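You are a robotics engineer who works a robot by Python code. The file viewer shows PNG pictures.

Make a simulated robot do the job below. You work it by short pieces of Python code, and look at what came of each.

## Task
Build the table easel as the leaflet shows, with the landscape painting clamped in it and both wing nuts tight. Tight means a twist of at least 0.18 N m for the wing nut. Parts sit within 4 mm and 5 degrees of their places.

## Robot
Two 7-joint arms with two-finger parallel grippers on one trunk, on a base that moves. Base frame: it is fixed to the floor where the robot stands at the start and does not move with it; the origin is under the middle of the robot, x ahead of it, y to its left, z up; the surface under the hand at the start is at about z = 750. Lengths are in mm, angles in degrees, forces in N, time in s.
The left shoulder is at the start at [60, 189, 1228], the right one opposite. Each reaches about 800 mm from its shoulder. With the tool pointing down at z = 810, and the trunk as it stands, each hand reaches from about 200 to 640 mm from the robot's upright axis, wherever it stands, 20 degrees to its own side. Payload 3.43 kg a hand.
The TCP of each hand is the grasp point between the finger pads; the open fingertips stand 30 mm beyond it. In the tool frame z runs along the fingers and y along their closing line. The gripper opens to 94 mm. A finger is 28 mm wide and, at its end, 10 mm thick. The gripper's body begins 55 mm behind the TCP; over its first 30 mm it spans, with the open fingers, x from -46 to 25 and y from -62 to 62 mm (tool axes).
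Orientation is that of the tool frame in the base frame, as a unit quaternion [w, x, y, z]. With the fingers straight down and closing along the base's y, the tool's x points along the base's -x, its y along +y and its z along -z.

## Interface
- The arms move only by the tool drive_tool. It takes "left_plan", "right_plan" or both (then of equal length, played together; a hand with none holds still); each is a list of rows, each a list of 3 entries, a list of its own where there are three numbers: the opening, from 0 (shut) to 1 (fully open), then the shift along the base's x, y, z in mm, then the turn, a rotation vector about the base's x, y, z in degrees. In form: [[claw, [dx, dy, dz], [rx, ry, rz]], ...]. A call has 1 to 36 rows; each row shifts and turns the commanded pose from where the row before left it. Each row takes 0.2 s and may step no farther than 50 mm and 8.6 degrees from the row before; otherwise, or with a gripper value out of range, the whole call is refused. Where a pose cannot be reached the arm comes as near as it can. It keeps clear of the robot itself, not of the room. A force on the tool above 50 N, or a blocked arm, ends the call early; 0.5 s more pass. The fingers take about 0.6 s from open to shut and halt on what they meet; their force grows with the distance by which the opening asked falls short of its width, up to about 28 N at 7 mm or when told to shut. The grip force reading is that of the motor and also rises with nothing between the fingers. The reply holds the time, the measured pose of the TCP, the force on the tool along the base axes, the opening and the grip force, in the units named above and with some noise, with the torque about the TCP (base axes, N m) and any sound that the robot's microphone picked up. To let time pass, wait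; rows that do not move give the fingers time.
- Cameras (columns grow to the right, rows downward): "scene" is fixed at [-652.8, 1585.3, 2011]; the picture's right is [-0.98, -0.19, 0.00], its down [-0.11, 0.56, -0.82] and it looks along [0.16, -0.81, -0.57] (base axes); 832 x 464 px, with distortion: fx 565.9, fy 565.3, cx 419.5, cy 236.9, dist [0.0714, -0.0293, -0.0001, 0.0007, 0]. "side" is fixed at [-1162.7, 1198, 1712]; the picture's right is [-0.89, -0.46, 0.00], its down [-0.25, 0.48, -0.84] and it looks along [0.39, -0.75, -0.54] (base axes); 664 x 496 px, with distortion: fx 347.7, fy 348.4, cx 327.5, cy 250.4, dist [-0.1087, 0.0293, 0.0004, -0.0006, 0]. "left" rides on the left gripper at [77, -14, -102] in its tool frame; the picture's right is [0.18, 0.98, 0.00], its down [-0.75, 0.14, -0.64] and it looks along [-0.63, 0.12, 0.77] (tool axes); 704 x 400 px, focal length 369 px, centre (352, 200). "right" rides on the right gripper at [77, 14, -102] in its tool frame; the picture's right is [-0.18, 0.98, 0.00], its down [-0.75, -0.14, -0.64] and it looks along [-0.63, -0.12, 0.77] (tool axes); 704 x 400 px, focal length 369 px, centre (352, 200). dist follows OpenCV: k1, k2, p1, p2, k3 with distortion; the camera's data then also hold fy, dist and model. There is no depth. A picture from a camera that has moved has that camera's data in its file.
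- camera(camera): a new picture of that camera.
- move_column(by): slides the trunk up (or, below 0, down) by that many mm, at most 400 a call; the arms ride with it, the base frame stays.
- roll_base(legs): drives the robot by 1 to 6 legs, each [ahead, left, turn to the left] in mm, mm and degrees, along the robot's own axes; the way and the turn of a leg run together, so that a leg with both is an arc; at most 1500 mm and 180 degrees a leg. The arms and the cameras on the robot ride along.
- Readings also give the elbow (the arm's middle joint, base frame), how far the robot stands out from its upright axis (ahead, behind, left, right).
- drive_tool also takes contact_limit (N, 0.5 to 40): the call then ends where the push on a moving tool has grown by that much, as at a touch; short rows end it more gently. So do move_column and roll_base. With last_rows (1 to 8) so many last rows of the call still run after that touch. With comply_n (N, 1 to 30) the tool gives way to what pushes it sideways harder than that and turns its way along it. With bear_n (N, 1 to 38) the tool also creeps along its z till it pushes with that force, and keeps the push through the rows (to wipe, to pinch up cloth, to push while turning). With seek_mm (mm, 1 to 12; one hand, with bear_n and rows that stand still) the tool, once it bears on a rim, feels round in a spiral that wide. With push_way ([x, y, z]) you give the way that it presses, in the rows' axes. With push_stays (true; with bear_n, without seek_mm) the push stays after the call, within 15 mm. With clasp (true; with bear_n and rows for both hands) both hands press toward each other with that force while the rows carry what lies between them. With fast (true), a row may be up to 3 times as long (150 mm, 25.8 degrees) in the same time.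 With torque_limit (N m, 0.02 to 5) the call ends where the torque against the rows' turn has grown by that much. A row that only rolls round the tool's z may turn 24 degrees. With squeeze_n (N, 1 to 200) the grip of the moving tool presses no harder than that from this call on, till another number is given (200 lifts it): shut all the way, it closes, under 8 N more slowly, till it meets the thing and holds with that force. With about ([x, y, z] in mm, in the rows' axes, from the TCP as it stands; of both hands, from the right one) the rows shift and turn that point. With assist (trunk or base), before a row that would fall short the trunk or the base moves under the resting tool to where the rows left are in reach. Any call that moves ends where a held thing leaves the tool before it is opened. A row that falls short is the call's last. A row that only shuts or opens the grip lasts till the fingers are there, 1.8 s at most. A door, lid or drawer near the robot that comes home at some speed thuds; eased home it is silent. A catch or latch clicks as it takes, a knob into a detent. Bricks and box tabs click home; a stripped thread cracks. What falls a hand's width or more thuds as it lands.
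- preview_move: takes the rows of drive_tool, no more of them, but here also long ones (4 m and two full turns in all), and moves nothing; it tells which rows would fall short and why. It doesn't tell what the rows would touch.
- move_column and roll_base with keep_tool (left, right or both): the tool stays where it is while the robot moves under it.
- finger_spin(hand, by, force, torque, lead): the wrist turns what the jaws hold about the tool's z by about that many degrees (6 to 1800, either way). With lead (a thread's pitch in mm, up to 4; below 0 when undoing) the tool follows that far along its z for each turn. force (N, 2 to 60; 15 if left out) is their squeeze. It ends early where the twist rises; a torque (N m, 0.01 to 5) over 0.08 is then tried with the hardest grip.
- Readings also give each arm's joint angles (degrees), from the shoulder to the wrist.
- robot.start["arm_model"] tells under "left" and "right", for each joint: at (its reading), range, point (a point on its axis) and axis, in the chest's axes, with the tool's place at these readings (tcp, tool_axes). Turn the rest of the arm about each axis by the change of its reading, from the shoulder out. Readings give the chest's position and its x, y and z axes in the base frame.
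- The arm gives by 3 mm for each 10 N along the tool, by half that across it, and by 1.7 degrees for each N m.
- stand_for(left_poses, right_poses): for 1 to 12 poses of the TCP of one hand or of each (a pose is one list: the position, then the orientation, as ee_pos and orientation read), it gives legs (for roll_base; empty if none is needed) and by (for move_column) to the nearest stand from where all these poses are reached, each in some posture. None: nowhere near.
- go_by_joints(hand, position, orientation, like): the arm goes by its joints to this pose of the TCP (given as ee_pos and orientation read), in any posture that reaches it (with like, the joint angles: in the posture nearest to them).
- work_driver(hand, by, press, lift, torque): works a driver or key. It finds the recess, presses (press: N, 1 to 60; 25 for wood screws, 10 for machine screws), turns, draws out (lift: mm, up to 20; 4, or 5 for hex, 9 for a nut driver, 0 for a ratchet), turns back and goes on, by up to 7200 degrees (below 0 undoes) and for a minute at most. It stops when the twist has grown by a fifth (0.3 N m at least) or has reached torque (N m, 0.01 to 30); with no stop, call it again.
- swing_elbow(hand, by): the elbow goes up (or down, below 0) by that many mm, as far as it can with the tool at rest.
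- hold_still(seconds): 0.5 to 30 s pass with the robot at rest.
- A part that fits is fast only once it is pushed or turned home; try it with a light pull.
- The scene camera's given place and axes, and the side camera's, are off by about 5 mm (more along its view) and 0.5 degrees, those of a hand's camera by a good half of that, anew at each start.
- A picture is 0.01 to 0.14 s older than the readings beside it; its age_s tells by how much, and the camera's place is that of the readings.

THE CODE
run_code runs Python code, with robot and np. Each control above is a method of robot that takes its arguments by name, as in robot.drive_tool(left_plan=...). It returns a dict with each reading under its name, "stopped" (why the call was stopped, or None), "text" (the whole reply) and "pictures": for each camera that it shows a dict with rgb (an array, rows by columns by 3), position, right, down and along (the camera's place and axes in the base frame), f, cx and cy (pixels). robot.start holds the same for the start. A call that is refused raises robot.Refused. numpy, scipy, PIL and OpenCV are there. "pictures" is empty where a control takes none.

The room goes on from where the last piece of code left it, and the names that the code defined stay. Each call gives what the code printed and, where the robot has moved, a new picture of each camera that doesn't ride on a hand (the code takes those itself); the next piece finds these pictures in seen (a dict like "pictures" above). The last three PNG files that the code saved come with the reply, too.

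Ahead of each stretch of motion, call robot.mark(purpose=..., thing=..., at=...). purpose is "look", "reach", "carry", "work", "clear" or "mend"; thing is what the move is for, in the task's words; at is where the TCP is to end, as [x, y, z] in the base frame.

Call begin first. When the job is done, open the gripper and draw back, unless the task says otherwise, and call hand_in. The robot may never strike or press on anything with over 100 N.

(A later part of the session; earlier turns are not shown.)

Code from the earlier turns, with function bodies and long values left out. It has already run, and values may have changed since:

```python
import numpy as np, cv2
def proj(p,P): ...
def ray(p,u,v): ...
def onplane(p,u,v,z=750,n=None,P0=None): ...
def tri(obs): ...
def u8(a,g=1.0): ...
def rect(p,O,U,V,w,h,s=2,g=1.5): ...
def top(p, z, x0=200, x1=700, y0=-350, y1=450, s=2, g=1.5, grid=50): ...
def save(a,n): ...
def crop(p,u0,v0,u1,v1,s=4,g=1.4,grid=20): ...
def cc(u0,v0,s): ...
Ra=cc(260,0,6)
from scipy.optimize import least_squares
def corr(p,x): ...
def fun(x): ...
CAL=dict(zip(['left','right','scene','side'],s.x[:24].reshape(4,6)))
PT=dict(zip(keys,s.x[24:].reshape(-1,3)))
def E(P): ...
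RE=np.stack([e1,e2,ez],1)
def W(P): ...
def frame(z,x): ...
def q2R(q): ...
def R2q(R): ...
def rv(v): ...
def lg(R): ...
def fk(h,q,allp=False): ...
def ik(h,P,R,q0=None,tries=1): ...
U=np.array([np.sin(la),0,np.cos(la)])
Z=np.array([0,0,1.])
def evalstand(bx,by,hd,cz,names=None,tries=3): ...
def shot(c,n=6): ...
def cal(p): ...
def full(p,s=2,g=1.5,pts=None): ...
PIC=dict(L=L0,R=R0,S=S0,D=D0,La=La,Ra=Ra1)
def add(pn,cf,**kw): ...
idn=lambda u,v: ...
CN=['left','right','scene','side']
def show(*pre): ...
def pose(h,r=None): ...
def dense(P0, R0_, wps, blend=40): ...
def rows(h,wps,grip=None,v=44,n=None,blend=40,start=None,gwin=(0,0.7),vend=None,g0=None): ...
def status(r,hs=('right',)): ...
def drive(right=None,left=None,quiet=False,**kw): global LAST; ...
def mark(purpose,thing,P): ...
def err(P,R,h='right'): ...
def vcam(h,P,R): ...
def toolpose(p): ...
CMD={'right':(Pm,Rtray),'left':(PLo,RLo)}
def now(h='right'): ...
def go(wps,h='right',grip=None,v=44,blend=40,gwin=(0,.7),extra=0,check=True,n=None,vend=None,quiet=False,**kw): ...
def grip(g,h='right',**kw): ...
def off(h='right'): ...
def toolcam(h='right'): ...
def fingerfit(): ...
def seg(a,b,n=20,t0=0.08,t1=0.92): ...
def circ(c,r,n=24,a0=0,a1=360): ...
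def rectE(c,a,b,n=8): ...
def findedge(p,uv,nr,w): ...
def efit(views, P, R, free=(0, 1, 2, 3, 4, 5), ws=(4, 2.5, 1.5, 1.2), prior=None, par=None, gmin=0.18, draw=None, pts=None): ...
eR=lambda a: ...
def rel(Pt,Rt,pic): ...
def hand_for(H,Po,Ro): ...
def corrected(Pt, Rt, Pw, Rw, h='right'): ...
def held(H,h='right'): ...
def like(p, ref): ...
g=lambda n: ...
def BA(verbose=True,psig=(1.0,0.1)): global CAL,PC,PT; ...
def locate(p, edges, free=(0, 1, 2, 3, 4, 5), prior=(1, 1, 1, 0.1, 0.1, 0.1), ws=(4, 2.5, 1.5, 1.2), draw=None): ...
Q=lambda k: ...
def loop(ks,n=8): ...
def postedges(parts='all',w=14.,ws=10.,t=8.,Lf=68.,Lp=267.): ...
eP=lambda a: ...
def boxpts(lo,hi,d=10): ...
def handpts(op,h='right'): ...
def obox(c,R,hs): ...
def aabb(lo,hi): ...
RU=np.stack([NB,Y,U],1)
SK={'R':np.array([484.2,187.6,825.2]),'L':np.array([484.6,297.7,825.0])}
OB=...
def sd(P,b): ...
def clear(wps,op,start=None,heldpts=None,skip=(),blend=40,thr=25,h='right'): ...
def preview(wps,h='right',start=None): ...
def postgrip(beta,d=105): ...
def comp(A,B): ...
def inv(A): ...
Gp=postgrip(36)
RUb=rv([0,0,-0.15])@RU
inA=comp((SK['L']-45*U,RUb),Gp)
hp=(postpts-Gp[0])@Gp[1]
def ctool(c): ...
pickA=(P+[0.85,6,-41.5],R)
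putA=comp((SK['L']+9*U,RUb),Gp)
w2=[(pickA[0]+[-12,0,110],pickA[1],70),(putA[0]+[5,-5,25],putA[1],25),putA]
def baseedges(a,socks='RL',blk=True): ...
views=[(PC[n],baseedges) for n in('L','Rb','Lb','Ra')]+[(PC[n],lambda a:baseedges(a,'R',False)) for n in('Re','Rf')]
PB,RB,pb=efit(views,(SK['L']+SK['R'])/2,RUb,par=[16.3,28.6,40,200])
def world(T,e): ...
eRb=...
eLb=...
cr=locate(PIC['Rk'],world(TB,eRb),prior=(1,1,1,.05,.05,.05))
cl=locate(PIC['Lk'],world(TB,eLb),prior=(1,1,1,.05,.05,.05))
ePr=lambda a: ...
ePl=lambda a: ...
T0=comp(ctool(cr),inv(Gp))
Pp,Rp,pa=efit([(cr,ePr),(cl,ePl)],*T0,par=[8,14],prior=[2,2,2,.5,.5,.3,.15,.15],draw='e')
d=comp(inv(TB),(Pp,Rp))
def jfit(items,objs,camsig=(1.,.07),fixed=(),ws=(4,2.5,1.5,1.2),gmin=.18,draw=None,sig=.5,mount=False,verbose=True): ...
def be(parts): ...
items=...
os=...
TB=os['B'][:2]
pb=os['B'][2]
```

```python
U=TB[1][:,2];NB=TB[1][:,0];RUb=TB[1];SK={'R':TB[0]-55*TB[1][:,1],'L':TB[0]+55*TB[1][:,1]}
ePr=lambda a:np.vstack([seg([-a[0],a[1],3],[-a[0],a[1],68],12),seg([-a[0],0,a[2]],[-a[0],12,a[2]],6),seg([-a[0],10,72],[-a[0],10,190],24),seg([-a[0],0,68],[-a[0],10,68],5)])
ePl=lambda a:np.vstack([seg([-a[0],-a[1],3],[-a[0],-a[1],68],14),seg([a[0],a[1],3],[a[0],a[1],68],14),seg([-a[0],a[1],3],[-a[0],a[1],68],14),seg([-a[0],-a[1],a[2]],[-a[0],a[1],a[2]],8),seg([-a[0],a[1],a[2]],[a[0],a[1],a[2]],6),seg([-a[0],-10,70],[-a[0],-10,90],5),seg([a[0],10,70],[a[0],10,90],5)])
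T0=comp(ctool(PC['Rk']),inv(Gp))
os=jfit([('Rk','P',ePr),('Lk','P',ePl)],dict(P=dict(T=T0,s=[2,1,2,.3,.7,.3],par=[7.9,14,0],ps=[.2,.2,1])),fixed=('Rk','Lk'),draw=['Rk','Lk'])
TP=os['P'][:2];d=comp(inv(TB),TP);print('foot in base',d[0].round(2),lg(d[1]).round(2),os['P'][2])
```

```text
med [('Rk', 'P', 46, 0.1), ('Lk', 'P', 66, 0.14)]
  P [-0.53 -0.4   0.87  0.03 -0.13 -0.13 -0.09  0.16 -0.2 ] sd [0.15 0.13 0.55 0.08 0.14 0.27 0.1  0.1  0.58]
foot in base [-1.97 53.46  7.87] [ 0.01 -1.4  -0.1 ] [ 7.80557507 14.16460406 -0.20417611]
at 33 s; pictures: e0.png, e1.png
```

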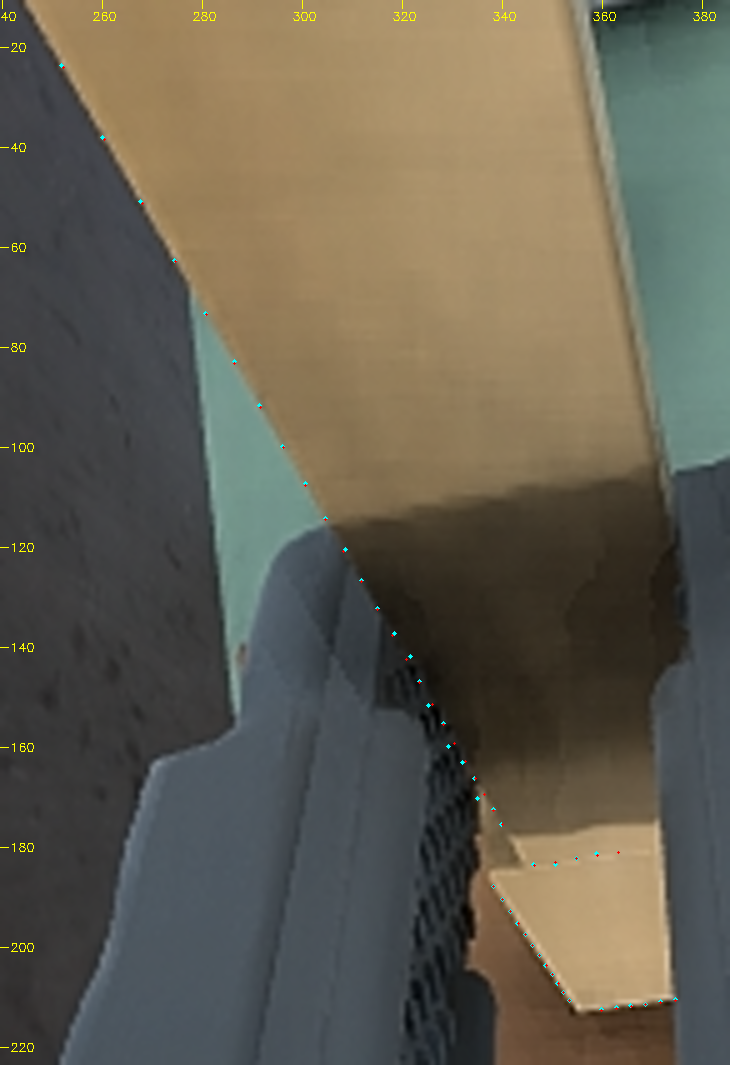

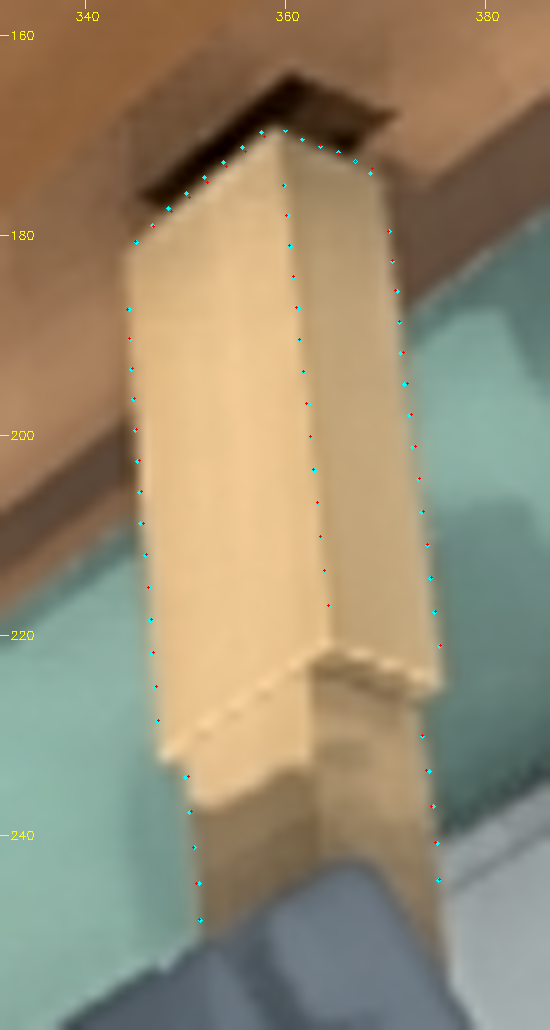

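```python
def retarget(pn,Tobj,Twant,h='right'):
    T=ctool(PC[pn]);Tw=comp(comp(Twant,inv(Tobj)),T)
    return CMD[h][0]+(Tw[0]-T[0]),Tw[1]@T[1].T@CMD[h][1]
HP=comp(inv(ctool(PC['Rk'])),TP);ppar=os['P'][2];print('post in tool',HP[0].round(2),inv(Gp)[0].round(2),lg(HP[1]@Gp[1]).round(2))
def postcheck(tag,side,draw=True):
    r,l='R'+tag,'L'+tag;PIC[r]=shot('right',6);PIC[l]=shot('left',6)
    bR='sR b-100:10 f-100:-10 eR vfR' if side=='L' else side_parts[0];bL='sR f-100:100 eL eR vfL vbL vfR' if side=='L' else side_parts[1]
    jfit([(r,'B',be(bR)),(l,'B',be(bL))],dict(B=dict(T=TB,s=[1e-3]*6,par=pb,ps=[1e-3]*4)),verbose=False)
    os=jfit([(r,'P',ePr),(l,'P',ePl)],dict(P=dict(T=comp(ctool(PC[r]),HP),s=[.7,.7,.7,.2,.3,.2],par=ppar,ps=[1e-3]*3)),fixed=(r,l),draw=[r,l] if draw else None)
    T=os['P'][:2];d=comp(inv(TB),T);print('foot in base',d[0].round(2),lg(d[1]).round(2));return T
go([retarget('Rk',TP,(SK['L']+3.5*U,RUb))],v=5,extra=1)
TP=postcheck('l','L')
```

```text
post in tool [-82.95   0.4   92.98] [-83.34   0.    93.93] [-0.08  0.13  0.1 ]
t 34.3 stopped: None
right P [479.1 299.2 953.9] z [ 0.699 -0.003 -0.715] x [ 0.715 -0.     0.699] F [-0.3 -0.  -0.9] T [ 0.02  0.01 -0.03] open 19.2 28.0 q [-47.3, 50.4, 68.1, 45.9, -86.5, 43.1, -22.5]
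chest z 1358.9 right joints allow a turn about the tool's z of: [210.0, -170.0]
med [('Rl', 'P', 46, 0.13), ('Ll', 'P', 66, 0.13)]
  P [ 0.08  0.09 -0.01 -0.01  0.06 -0.03  0.    0.    0.  ] sd [0.12 0.09 0.24 0.06 0.12 0.19 0.   0.   0.  ]
foot in base [-5.000e-02  5.493e+01  3.470e+00] [-0.11 -0.   -0.04]
at 34 s; pictures: scene, side, e0.png, e1.png
```

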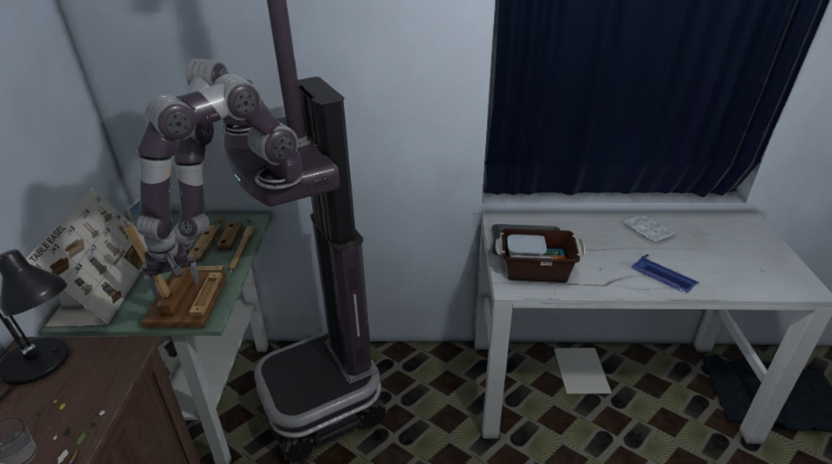

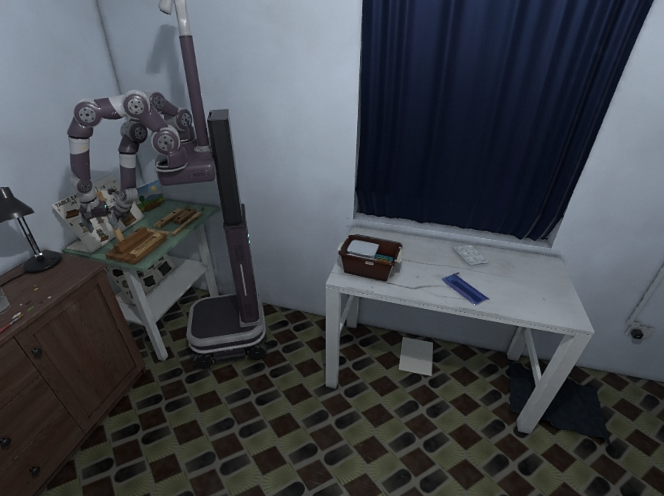

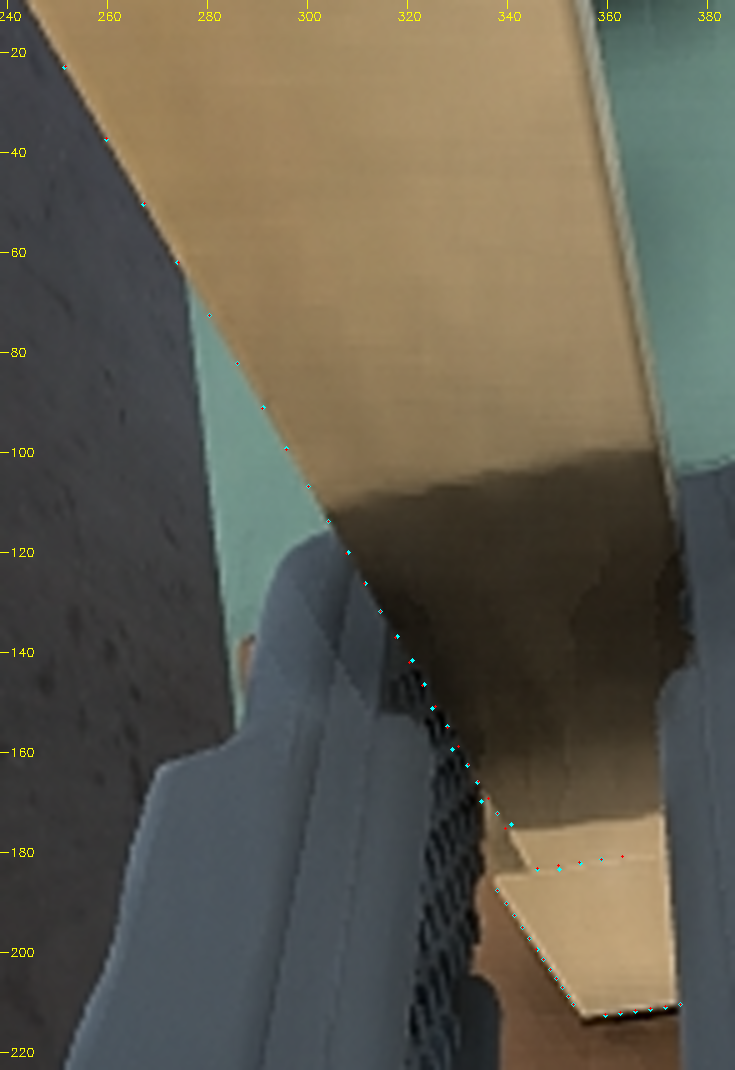

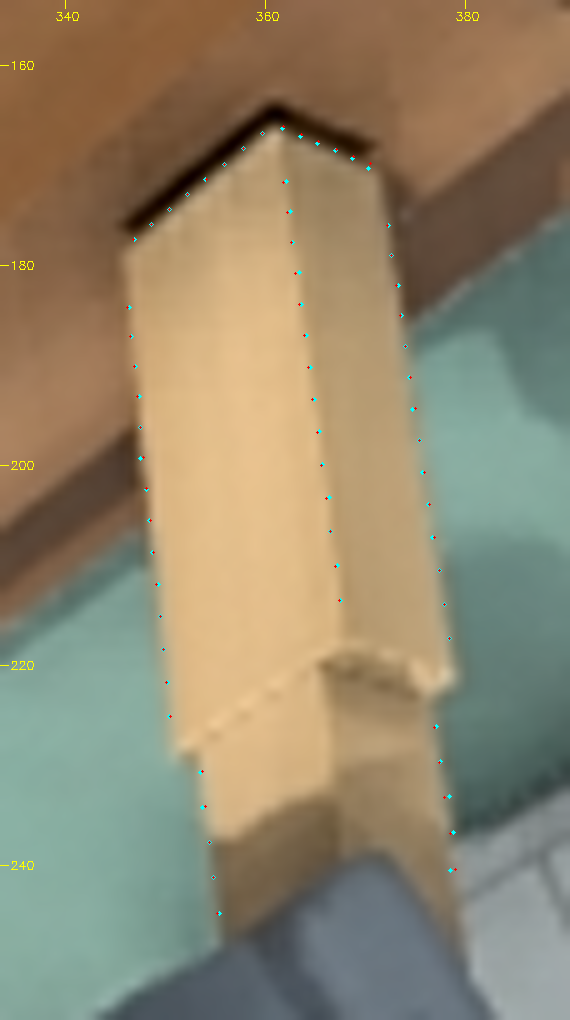

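```python
P,R=CMD['right'];Pstart=pose('right')[0]
mark('work','left post',P-44*U)
r=go([(P-50*U,R)],v=5,contact_limit=10)
print('went',(Pstart-pose('right')[0])@U)
PIC['Rm']=shot('right',6);PIC['Lm']=shot('left',6)
save(crop(PIC['Lm'],240,100,470,285,s=6,g=1.6),'b.png');save(full(PIC['Rm'],g=1.8),'a.png')
```

```text
t 37.2 stopped: stopped in row 12 (right hand): the force on the tool changed by as much as was asked; the commanded pose now lies on the row's line, as far along as the tool got
right P [472.  300.1 912.2] z [ 0.7   -0.005 -0.714] x [0.714 0.    0.7  ] F [ 0.5 -0.5 -1.1] T [-0.07 -0.04 -0.02] open 19.2 28.4 q [-48.6, 61.9, 63.9, 39.4, -86.1, 43.6, -21.4]
chest z 1358.8 right joints allow a turn about the tool's z of: [60.0, -170.0] stopped in row 12 (right hand): the force on the tool changed by as much as was asked; the commanded pose now lies on the row's line, as far along as the tool got
went 42.30790306518191
at 37 s; pictures: scene, side, b.png, a.png
```

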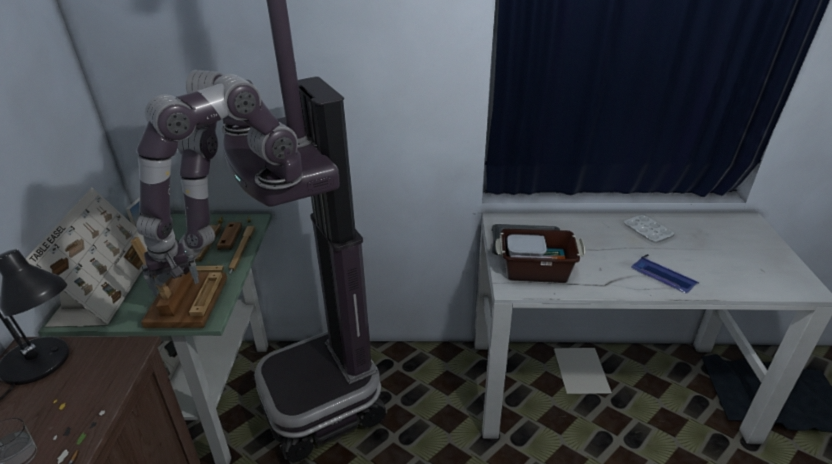

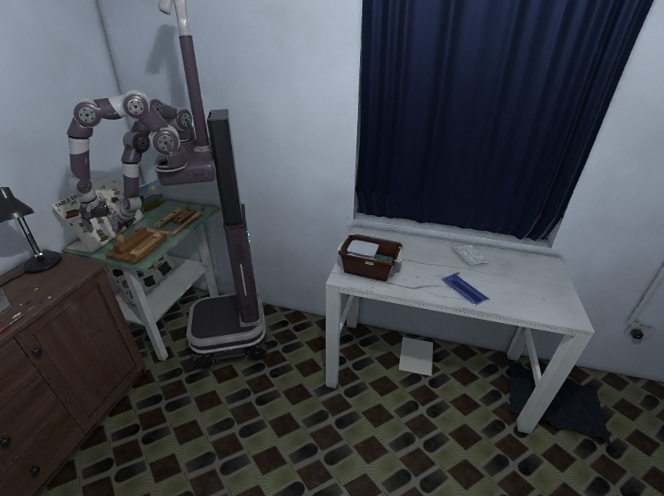

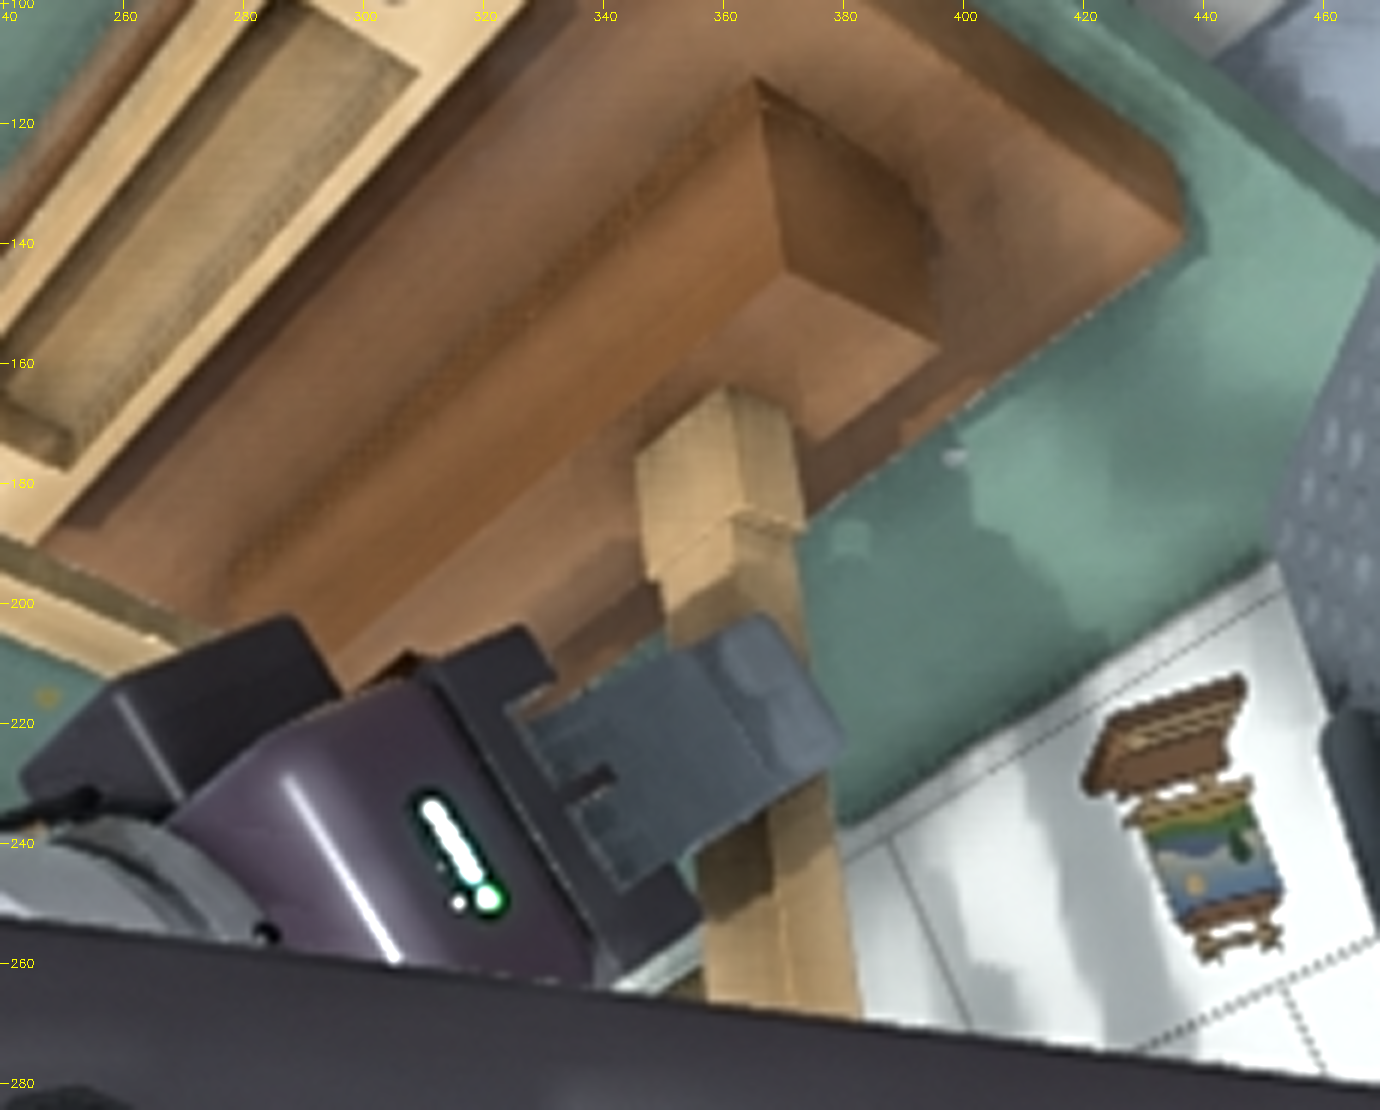

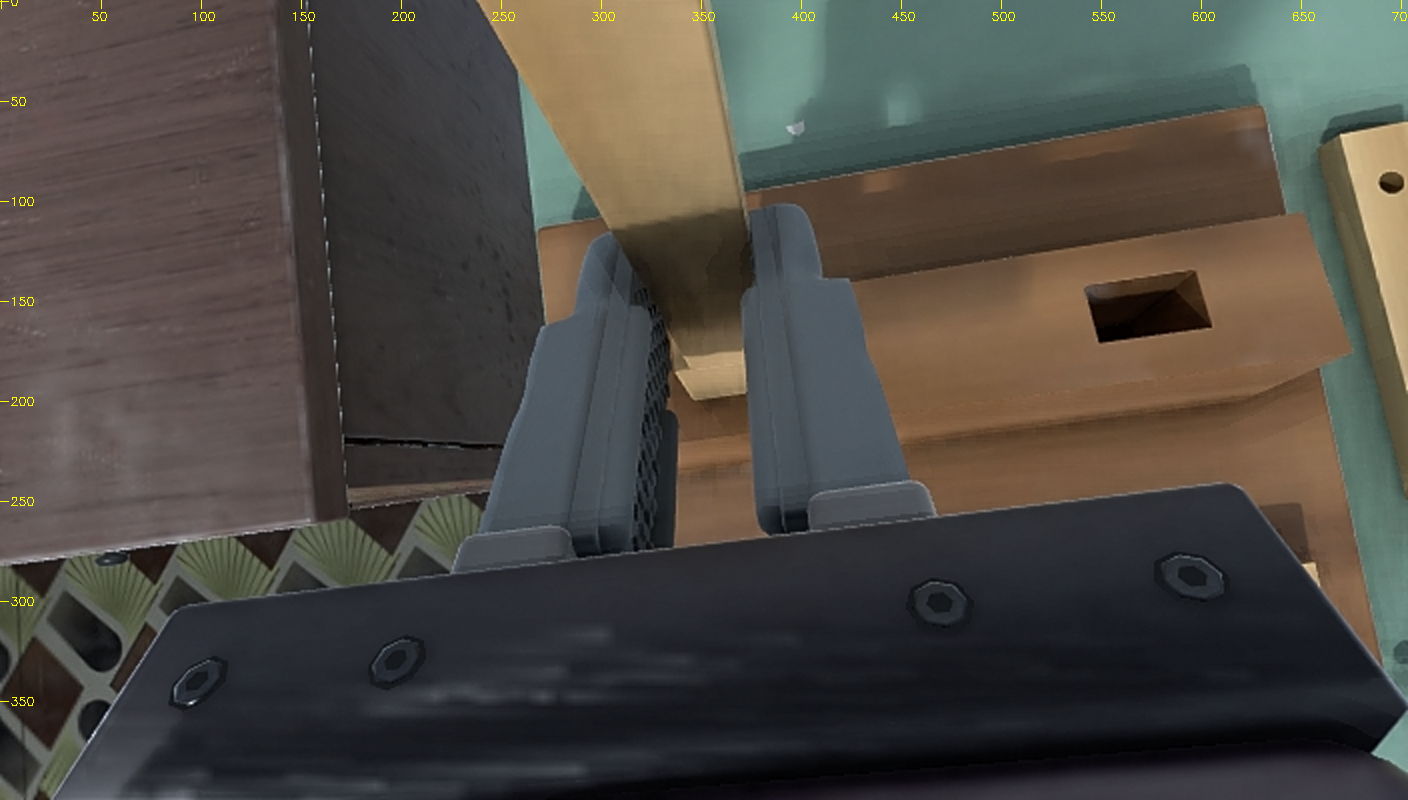

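```python
a=E(onplane(PC['R'],*Ra(380,190),766));b=E(onplane(PC['R'],*Ra(441,337),766));c_=E(onplane(PC['Rb'],*cc(300,0,7)(1408,247),758));print(a,b,c_)
f0=(a+b)/2;f0[2]=758;TBp=(f0,frame(c_-f0,-Z))
eB1=np.vstack([seg([-8,s*14,0],[-8,s*14,68],12) for s in(1,-1)]+[seg([-8,s*10,72],[-8,s*10,100],8) for s in(1,-1)]+[seg([-8,10,100],[-8,10,150],10),seg([-8,-13,0],[-8,13,0],8)])
eB2=lambda a:np.vstack([seg([0,s*3,272],[0,s*3,290],8) for s in(1,-1)]+[seg([0,-2,a[0]],[0,2,a[0]],3)])
os=jfit([('R','P',eB1),('Rb','P',eB2)],dict(P=dict(T=TBp,s=[.3,2,2,1,.05,.05],par=[293],ps=[3])),fixed=('R','Rb'),draw=['R','Rb'])
TBp=os['P'][:2];print(TBp[0],TBp[1][:,2],os['P'][2])
OB['postL']=obox(SK['L']+127*U,RUb,[8,12,127])
pickB=comp(TBp,Gp);preB=(pickB[0]-pickB[1][:,2]*10+[0,0,35],pickB[1])
P,R=CMD['right']
w1=[(P-R[:,2]*55,R,35),([385,60,935],rv(lg(preB[1]@R.T)*.65)@R,80),preB]
clear(w1,44);clear([pickB],32,start=preB)
putB=comp((SK['R']+6*U,RUb),inv(HP));inB=comp((SK['R']-40*U,RUb),inv(HP))
w2=[(pickB[0]+[10,20,110],pickB[1],70),(putB[0]+[0,-10,25],putB[1],25),putB]
clear(w2,20,start=pickB,heldpts=hp)
preview(w1+[pickB]+w2+[inB]);print(pickB[0],putB[0])
```

```text
[ 343.  -194.7  766. ] [ 371.5 -194.5  766. ] [358.3  99.2 758. ]
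med [('R', 'P', 47, 0.09), ('Rb', 'P', 19, 0.14)]
  P [-0.11 -0.2  -1.43  0.04 -0.01 -0.    2.34] sd [0.29 0.16 0.22 0.06 0.05 0.05 0.41]
[ 357.44939256 -196.02988573  758.10966637] [4.19030579e-03 9.99991200e-01 2.03396302e-04] [295.33503519]
clearance {'fingers-postL': (8.5, 0.0)}
clearance {'fingers-clamp': (10.9, 0.89), 'fingers-table': (2.6, 0.89)}
clearance {'fingers-table': (2.6, 0.0), 'fingers-clamp': (16.6, 0.0), 'held-table': (0.1, 0.0), 'held-plate': (14.4, 0.04), 'held-bar': (24.0, 0.01), 'held-block': (5.7, 0.99)}
every row is in reach
[357.96307878 -73.40289821 785.13411238] [479.44412441 188.02378116 956.25498775]
at 37 s; pictures: scene, side, e0.png, e1.png
```

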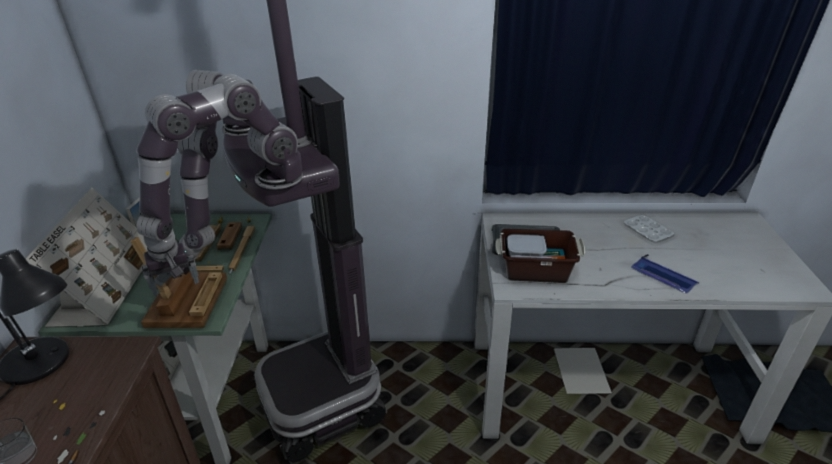

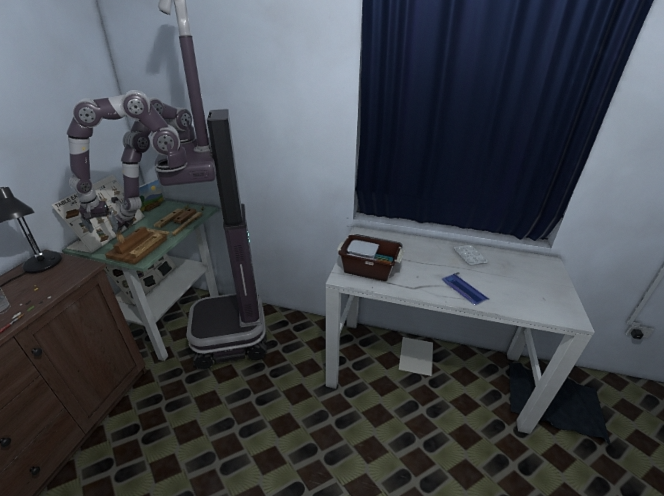

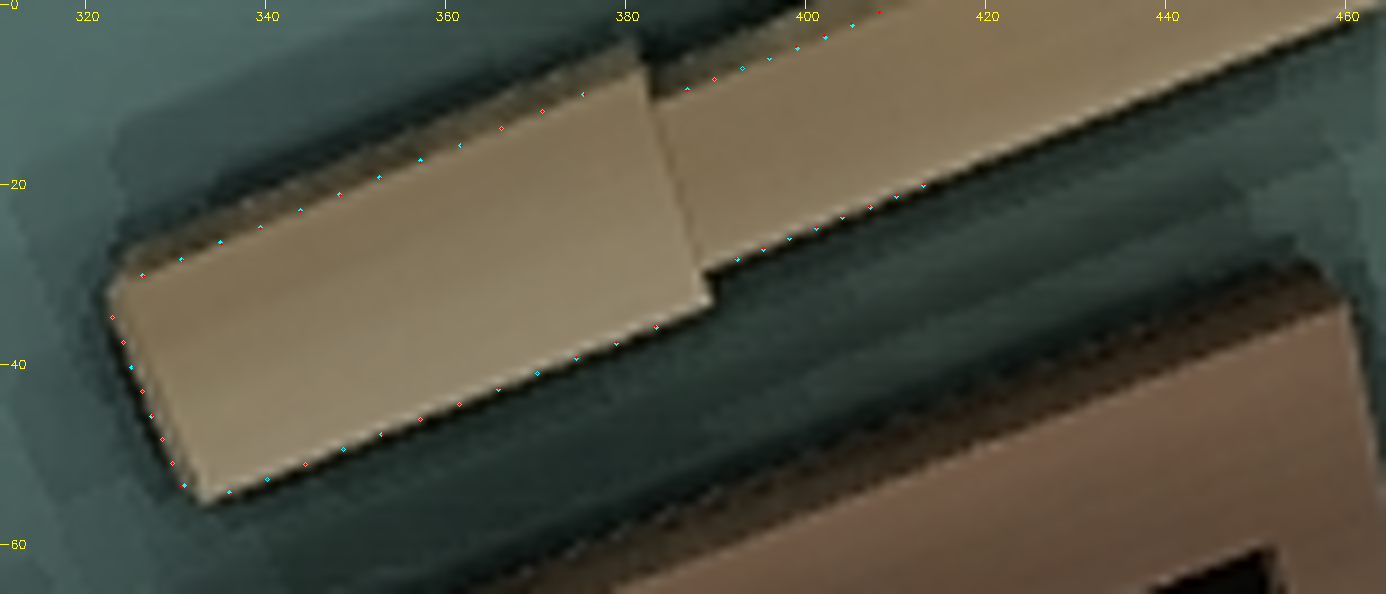

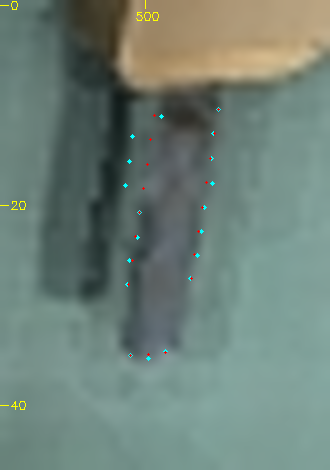

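```python
TBp=(TBp[0]+[0,1.5,0],TBp[1]);pickB=comp(TBp,Gp);preB=(pickB[0]-pickB[1][:,2]*10+[0,0,35],pickB[1]);w1[-1]=preB
mark('clear','left post',w1[0][0])
grip(42/94,quiet=True)
mark('reach','right post',pickB[0])
go(w1,v=46);off()
PIC['Rn']=shot('right',8);PIC['Ln']=shot('left',8)
pp=(TBp[0]+np.array([[-8,s*w,z] for s in(1,-1) for w,z in((14,0),(14,68),(10,140))])@TBp[1].T)@RE.T
save(full(PIC['Rn'],g=1.9,pts=pp),'a.png');save(crop(PIC['Ln'],200,25,470,280,s=4,g=1.6),'b.png')
```

```text
t 42.1 stopped: None
right P [357.9 -67.2 827.6] z [-0.007 -0.592 -0.806] x [ 0.003  0.806 -0.592] F [ 0.5 -0.1 -0.1] T [-0.03 -0.   -0.01] open 42.2 0.0 q [-13.7, 86.3, 43.2, 83.1, -102.3, 25.6, -116.7]
chest z 1357.7 right joints allow a turn about the tool's z of: [330.0, -70.0]
now [358.93 -68.01 827.49] off [ 0.94 -1.98 -0.74] [-0.05  0.35 -0.17]
at 42 s; pictures: scene, side, a.png, b.png
```

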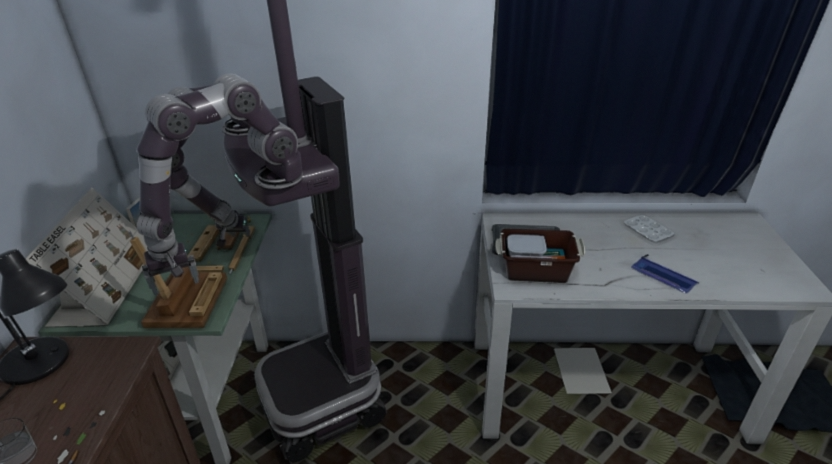

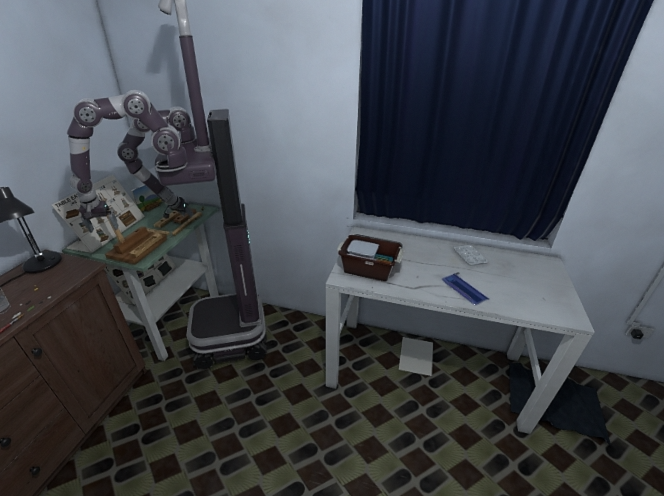

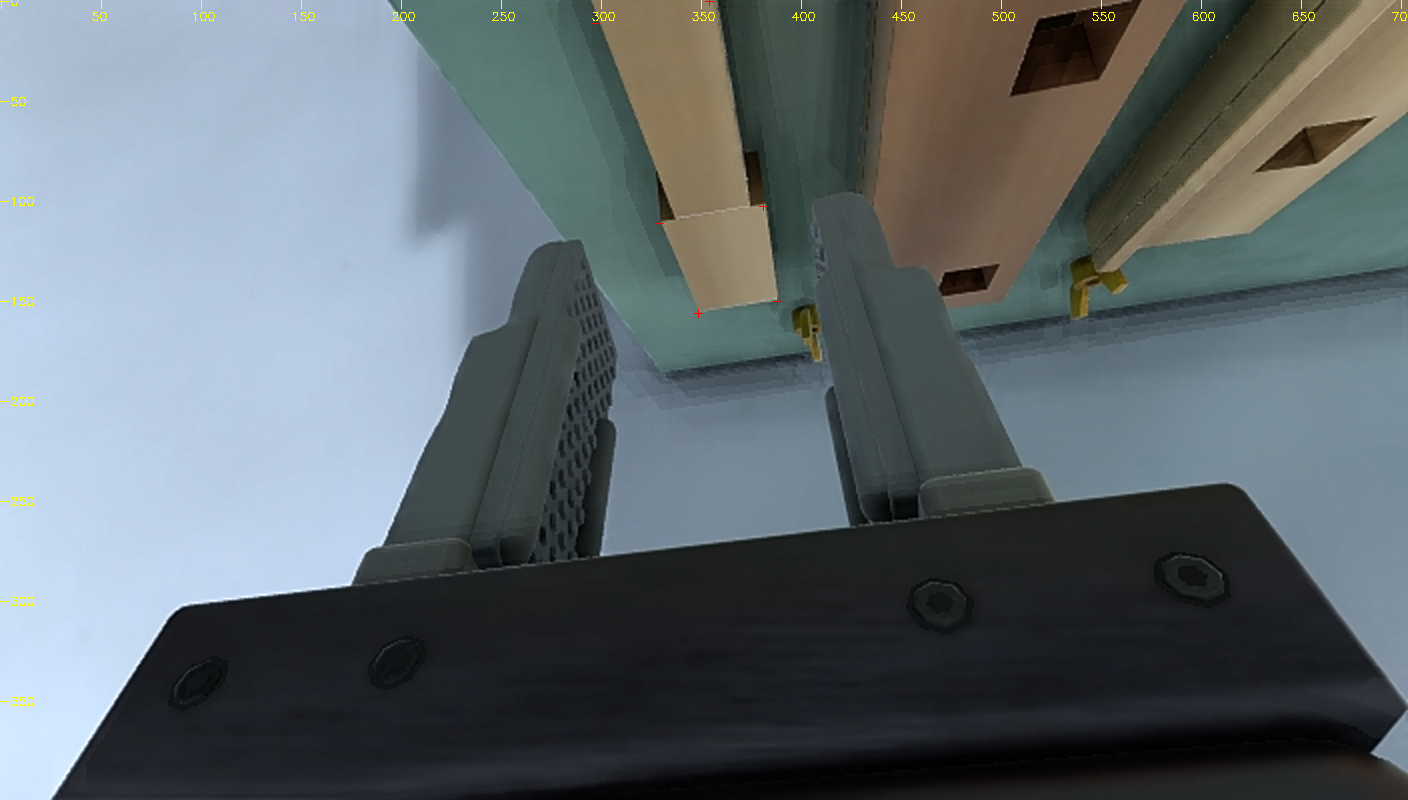

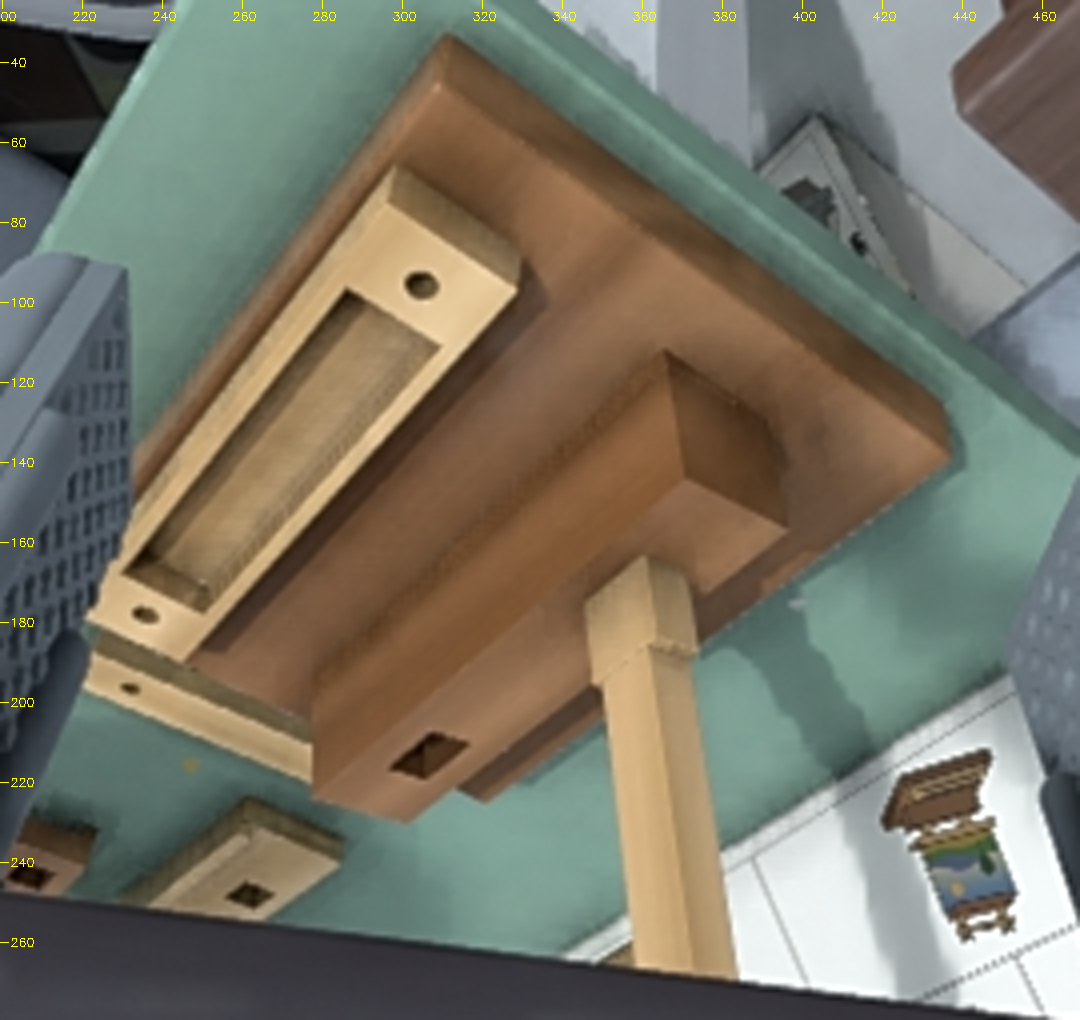

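```python
ePh=np.vstack([seg([-8,s*14,0],[-8,s*14,68],14) for s in(1,-1)]+[seg([-8,s*10,72],[-8,s*10,135],20) for s in(1,-1)]+[seg([-8,-13,0],[-8,13,0],8),seg([-8,-13,68],[-8,13,68],8)])
os=jfit([('Rn','P',ePh)],dict(P=dict(T=TBp,s=[.3,1,1.5,.3,.05,.05])))
T=ctool(PC['Rn']);want=comp(os['P'][:2],inv(HP));d=want[0]-T[0];print(d.round(2),lg(want[1]@T[1].T).round(2))
P,R=CMD['right'];d[2]=min(max(d[2],-43),-41);pickB=(P+d,want[1]@T[1].T@R)
mark('reach','right post',pickB[0])
go([pickB],v=22,grip=30/94,gwin=(0.2,1),quiet=True)
PIC['Ro']=shot('right',4)
os=jfit([('Ro','P',ePh)],dict(P=dict(T=os['P'][:2],s=[.3,1,1.5,.3,.05,.05])))
h=comp(inv(ctool(PC['Ro'])),os['P'][:2]);print(h[0],HP[0])
if np.abs(h[0]-HP[0]).max()<3:
    drive(right=[[22/94,[0,0,0],[0,0,0]],[16/94,[0,0,0],[0,0,0]],[10/94,[0,0,0],[0,0,0]]])
PIC['Rp']=shot('right',6);save(full(PIC['Rp'],g=1.9),'a.png')
```

```text
med [('Rn', 'P', 84, 0.24)]
  Rn [-0.24 -0.78  1.56 -0.01  0.01  0.  ]
  P [-0.11 -0.32  2.88  0.26 -0.01  0.  ] sd [0.29 0.72 0.92 0.09 0.05 0.05]
[ -0.2   -0.55 -41.88] [-0.05 -0.21 -0.07]
med [('Ro', 'P', 73, 0.15)]
  Ro [ 0.37 -1.1   1.44 -0.01  0.01  0.01]
  P [-0.13  0.36  2.63 -0.08 -0.02  0.  ] sd [0.29 0.72 0.95 0.09 0.05 0.05]
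[-82.03084337   1.68539728  91.17004207] [-82.95195185   0.39681781  92.98028682]
t 44.5 stopped: None
right P [358.8 -67.8 785.7] z [-0.005 -0.587 -0.809] x [ 0.007  0.809 -0.587] F [ 0.5 -0.1  0.6] T [0.04 0.01 0.  ] open 19.1 27.8 q [-14.0, 97.0, 37.4, 75.8, -97.6, 25.2, -121.5]
chest z 1357.7 right joints allow a turn about the tool's z of: [200.0, -60.0]
at 44 s; pictures: scene, side, a.png
```

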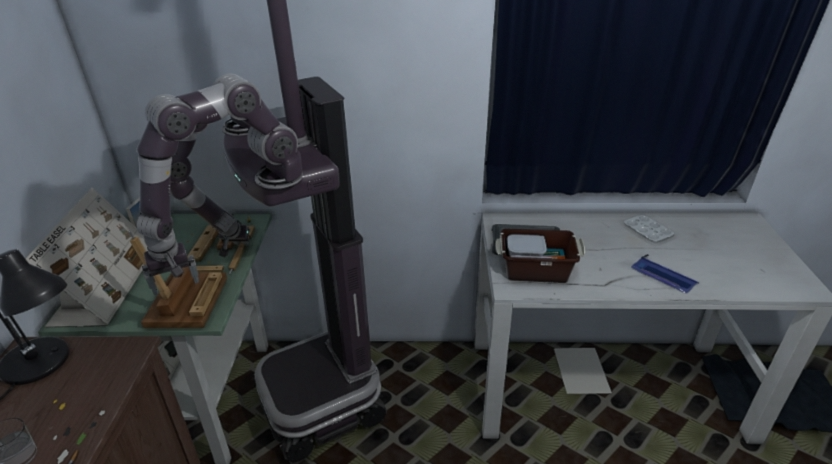

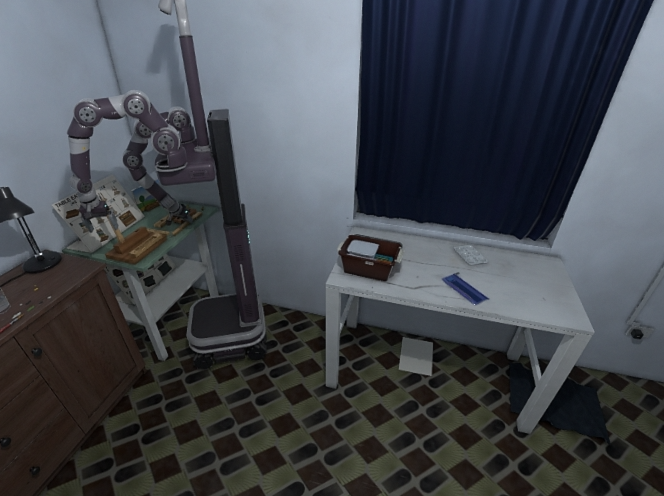

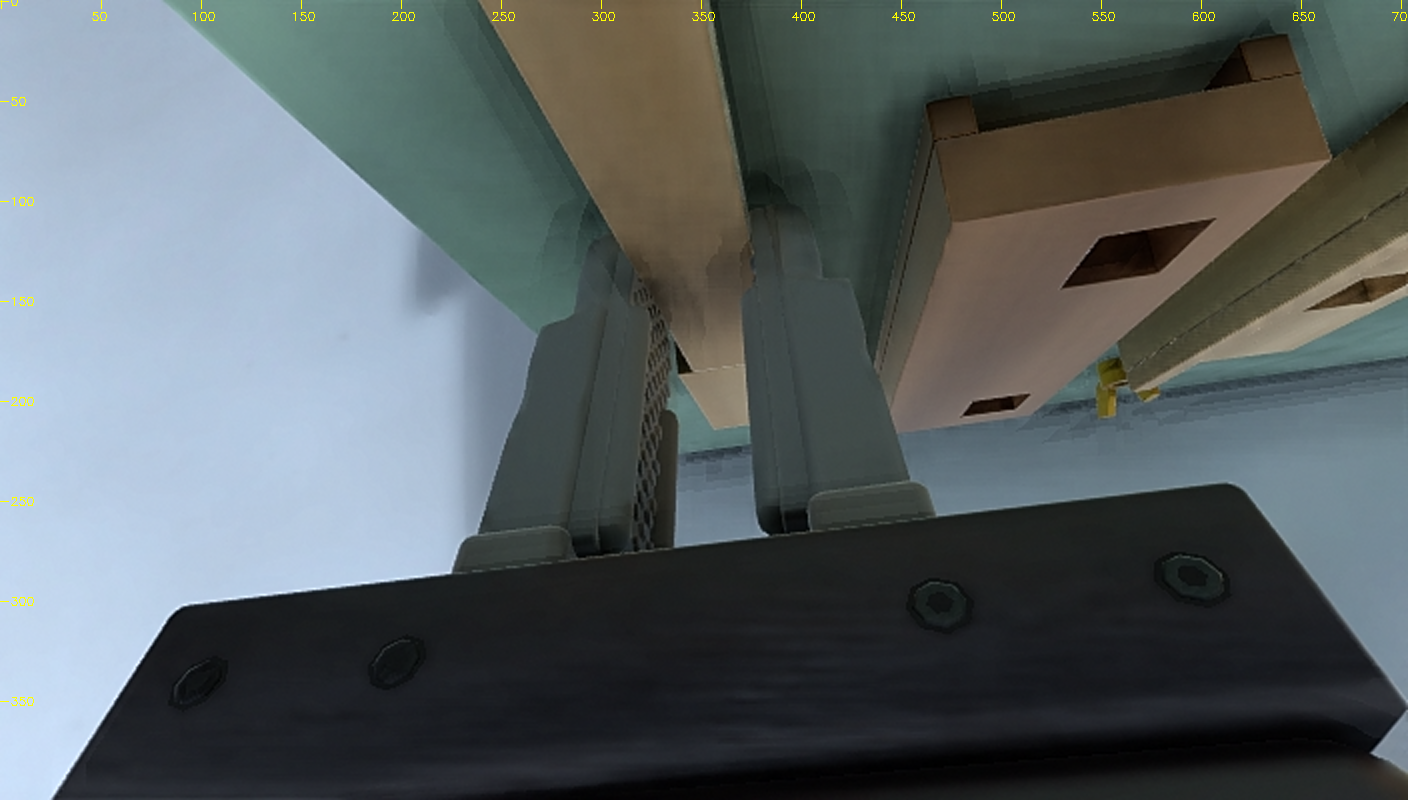

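```python
putB=comp((SK['R']+8*U,RUb),inv(HP))
w2=[(CMD['right'][0]+[10,15,110],CMD['right'][1],70),(putB[0]+[0,-10,25],putB[1],25),putB]
mark('carry','right post',inB[0])
go(w2,v=46,extra=1);off()
PIC['Rq']=shot('right',8);PIC['Lq']=shot('left',8)
save(full(PIC['Rq'],g=1.8,pts=[PT[k] for k in PT if k[:3] in('sL_','sR_','blk')]),'a.png');save(crop(PIC['Lq'],240,100,470,285,s=6,g=1.6),'b.png')
```

```text
t 48.6 stopped: None
right P [479.7 187.4 957.7] z [ 0.701 -0.001 -0.714] x [ 0.714 -0.001  0.701] F [-0.9 -0.3 -1.3] T [-0.01 -0.02  0.01] open 19.1 27.3 q [-41.3, 32.7, 91.8, 52.8, -106.4, 43.7, -3.6]
chest z 1356.8 right joints allow a turn about the tool's z of: [170.0, -190.0]
now [479.63 186.52 956.37] off [-0.14 -1.51 -1.85] [ 0.04 -0.05  0.09]
at 49 s; pictures: scene, side, a.png, b.png
```

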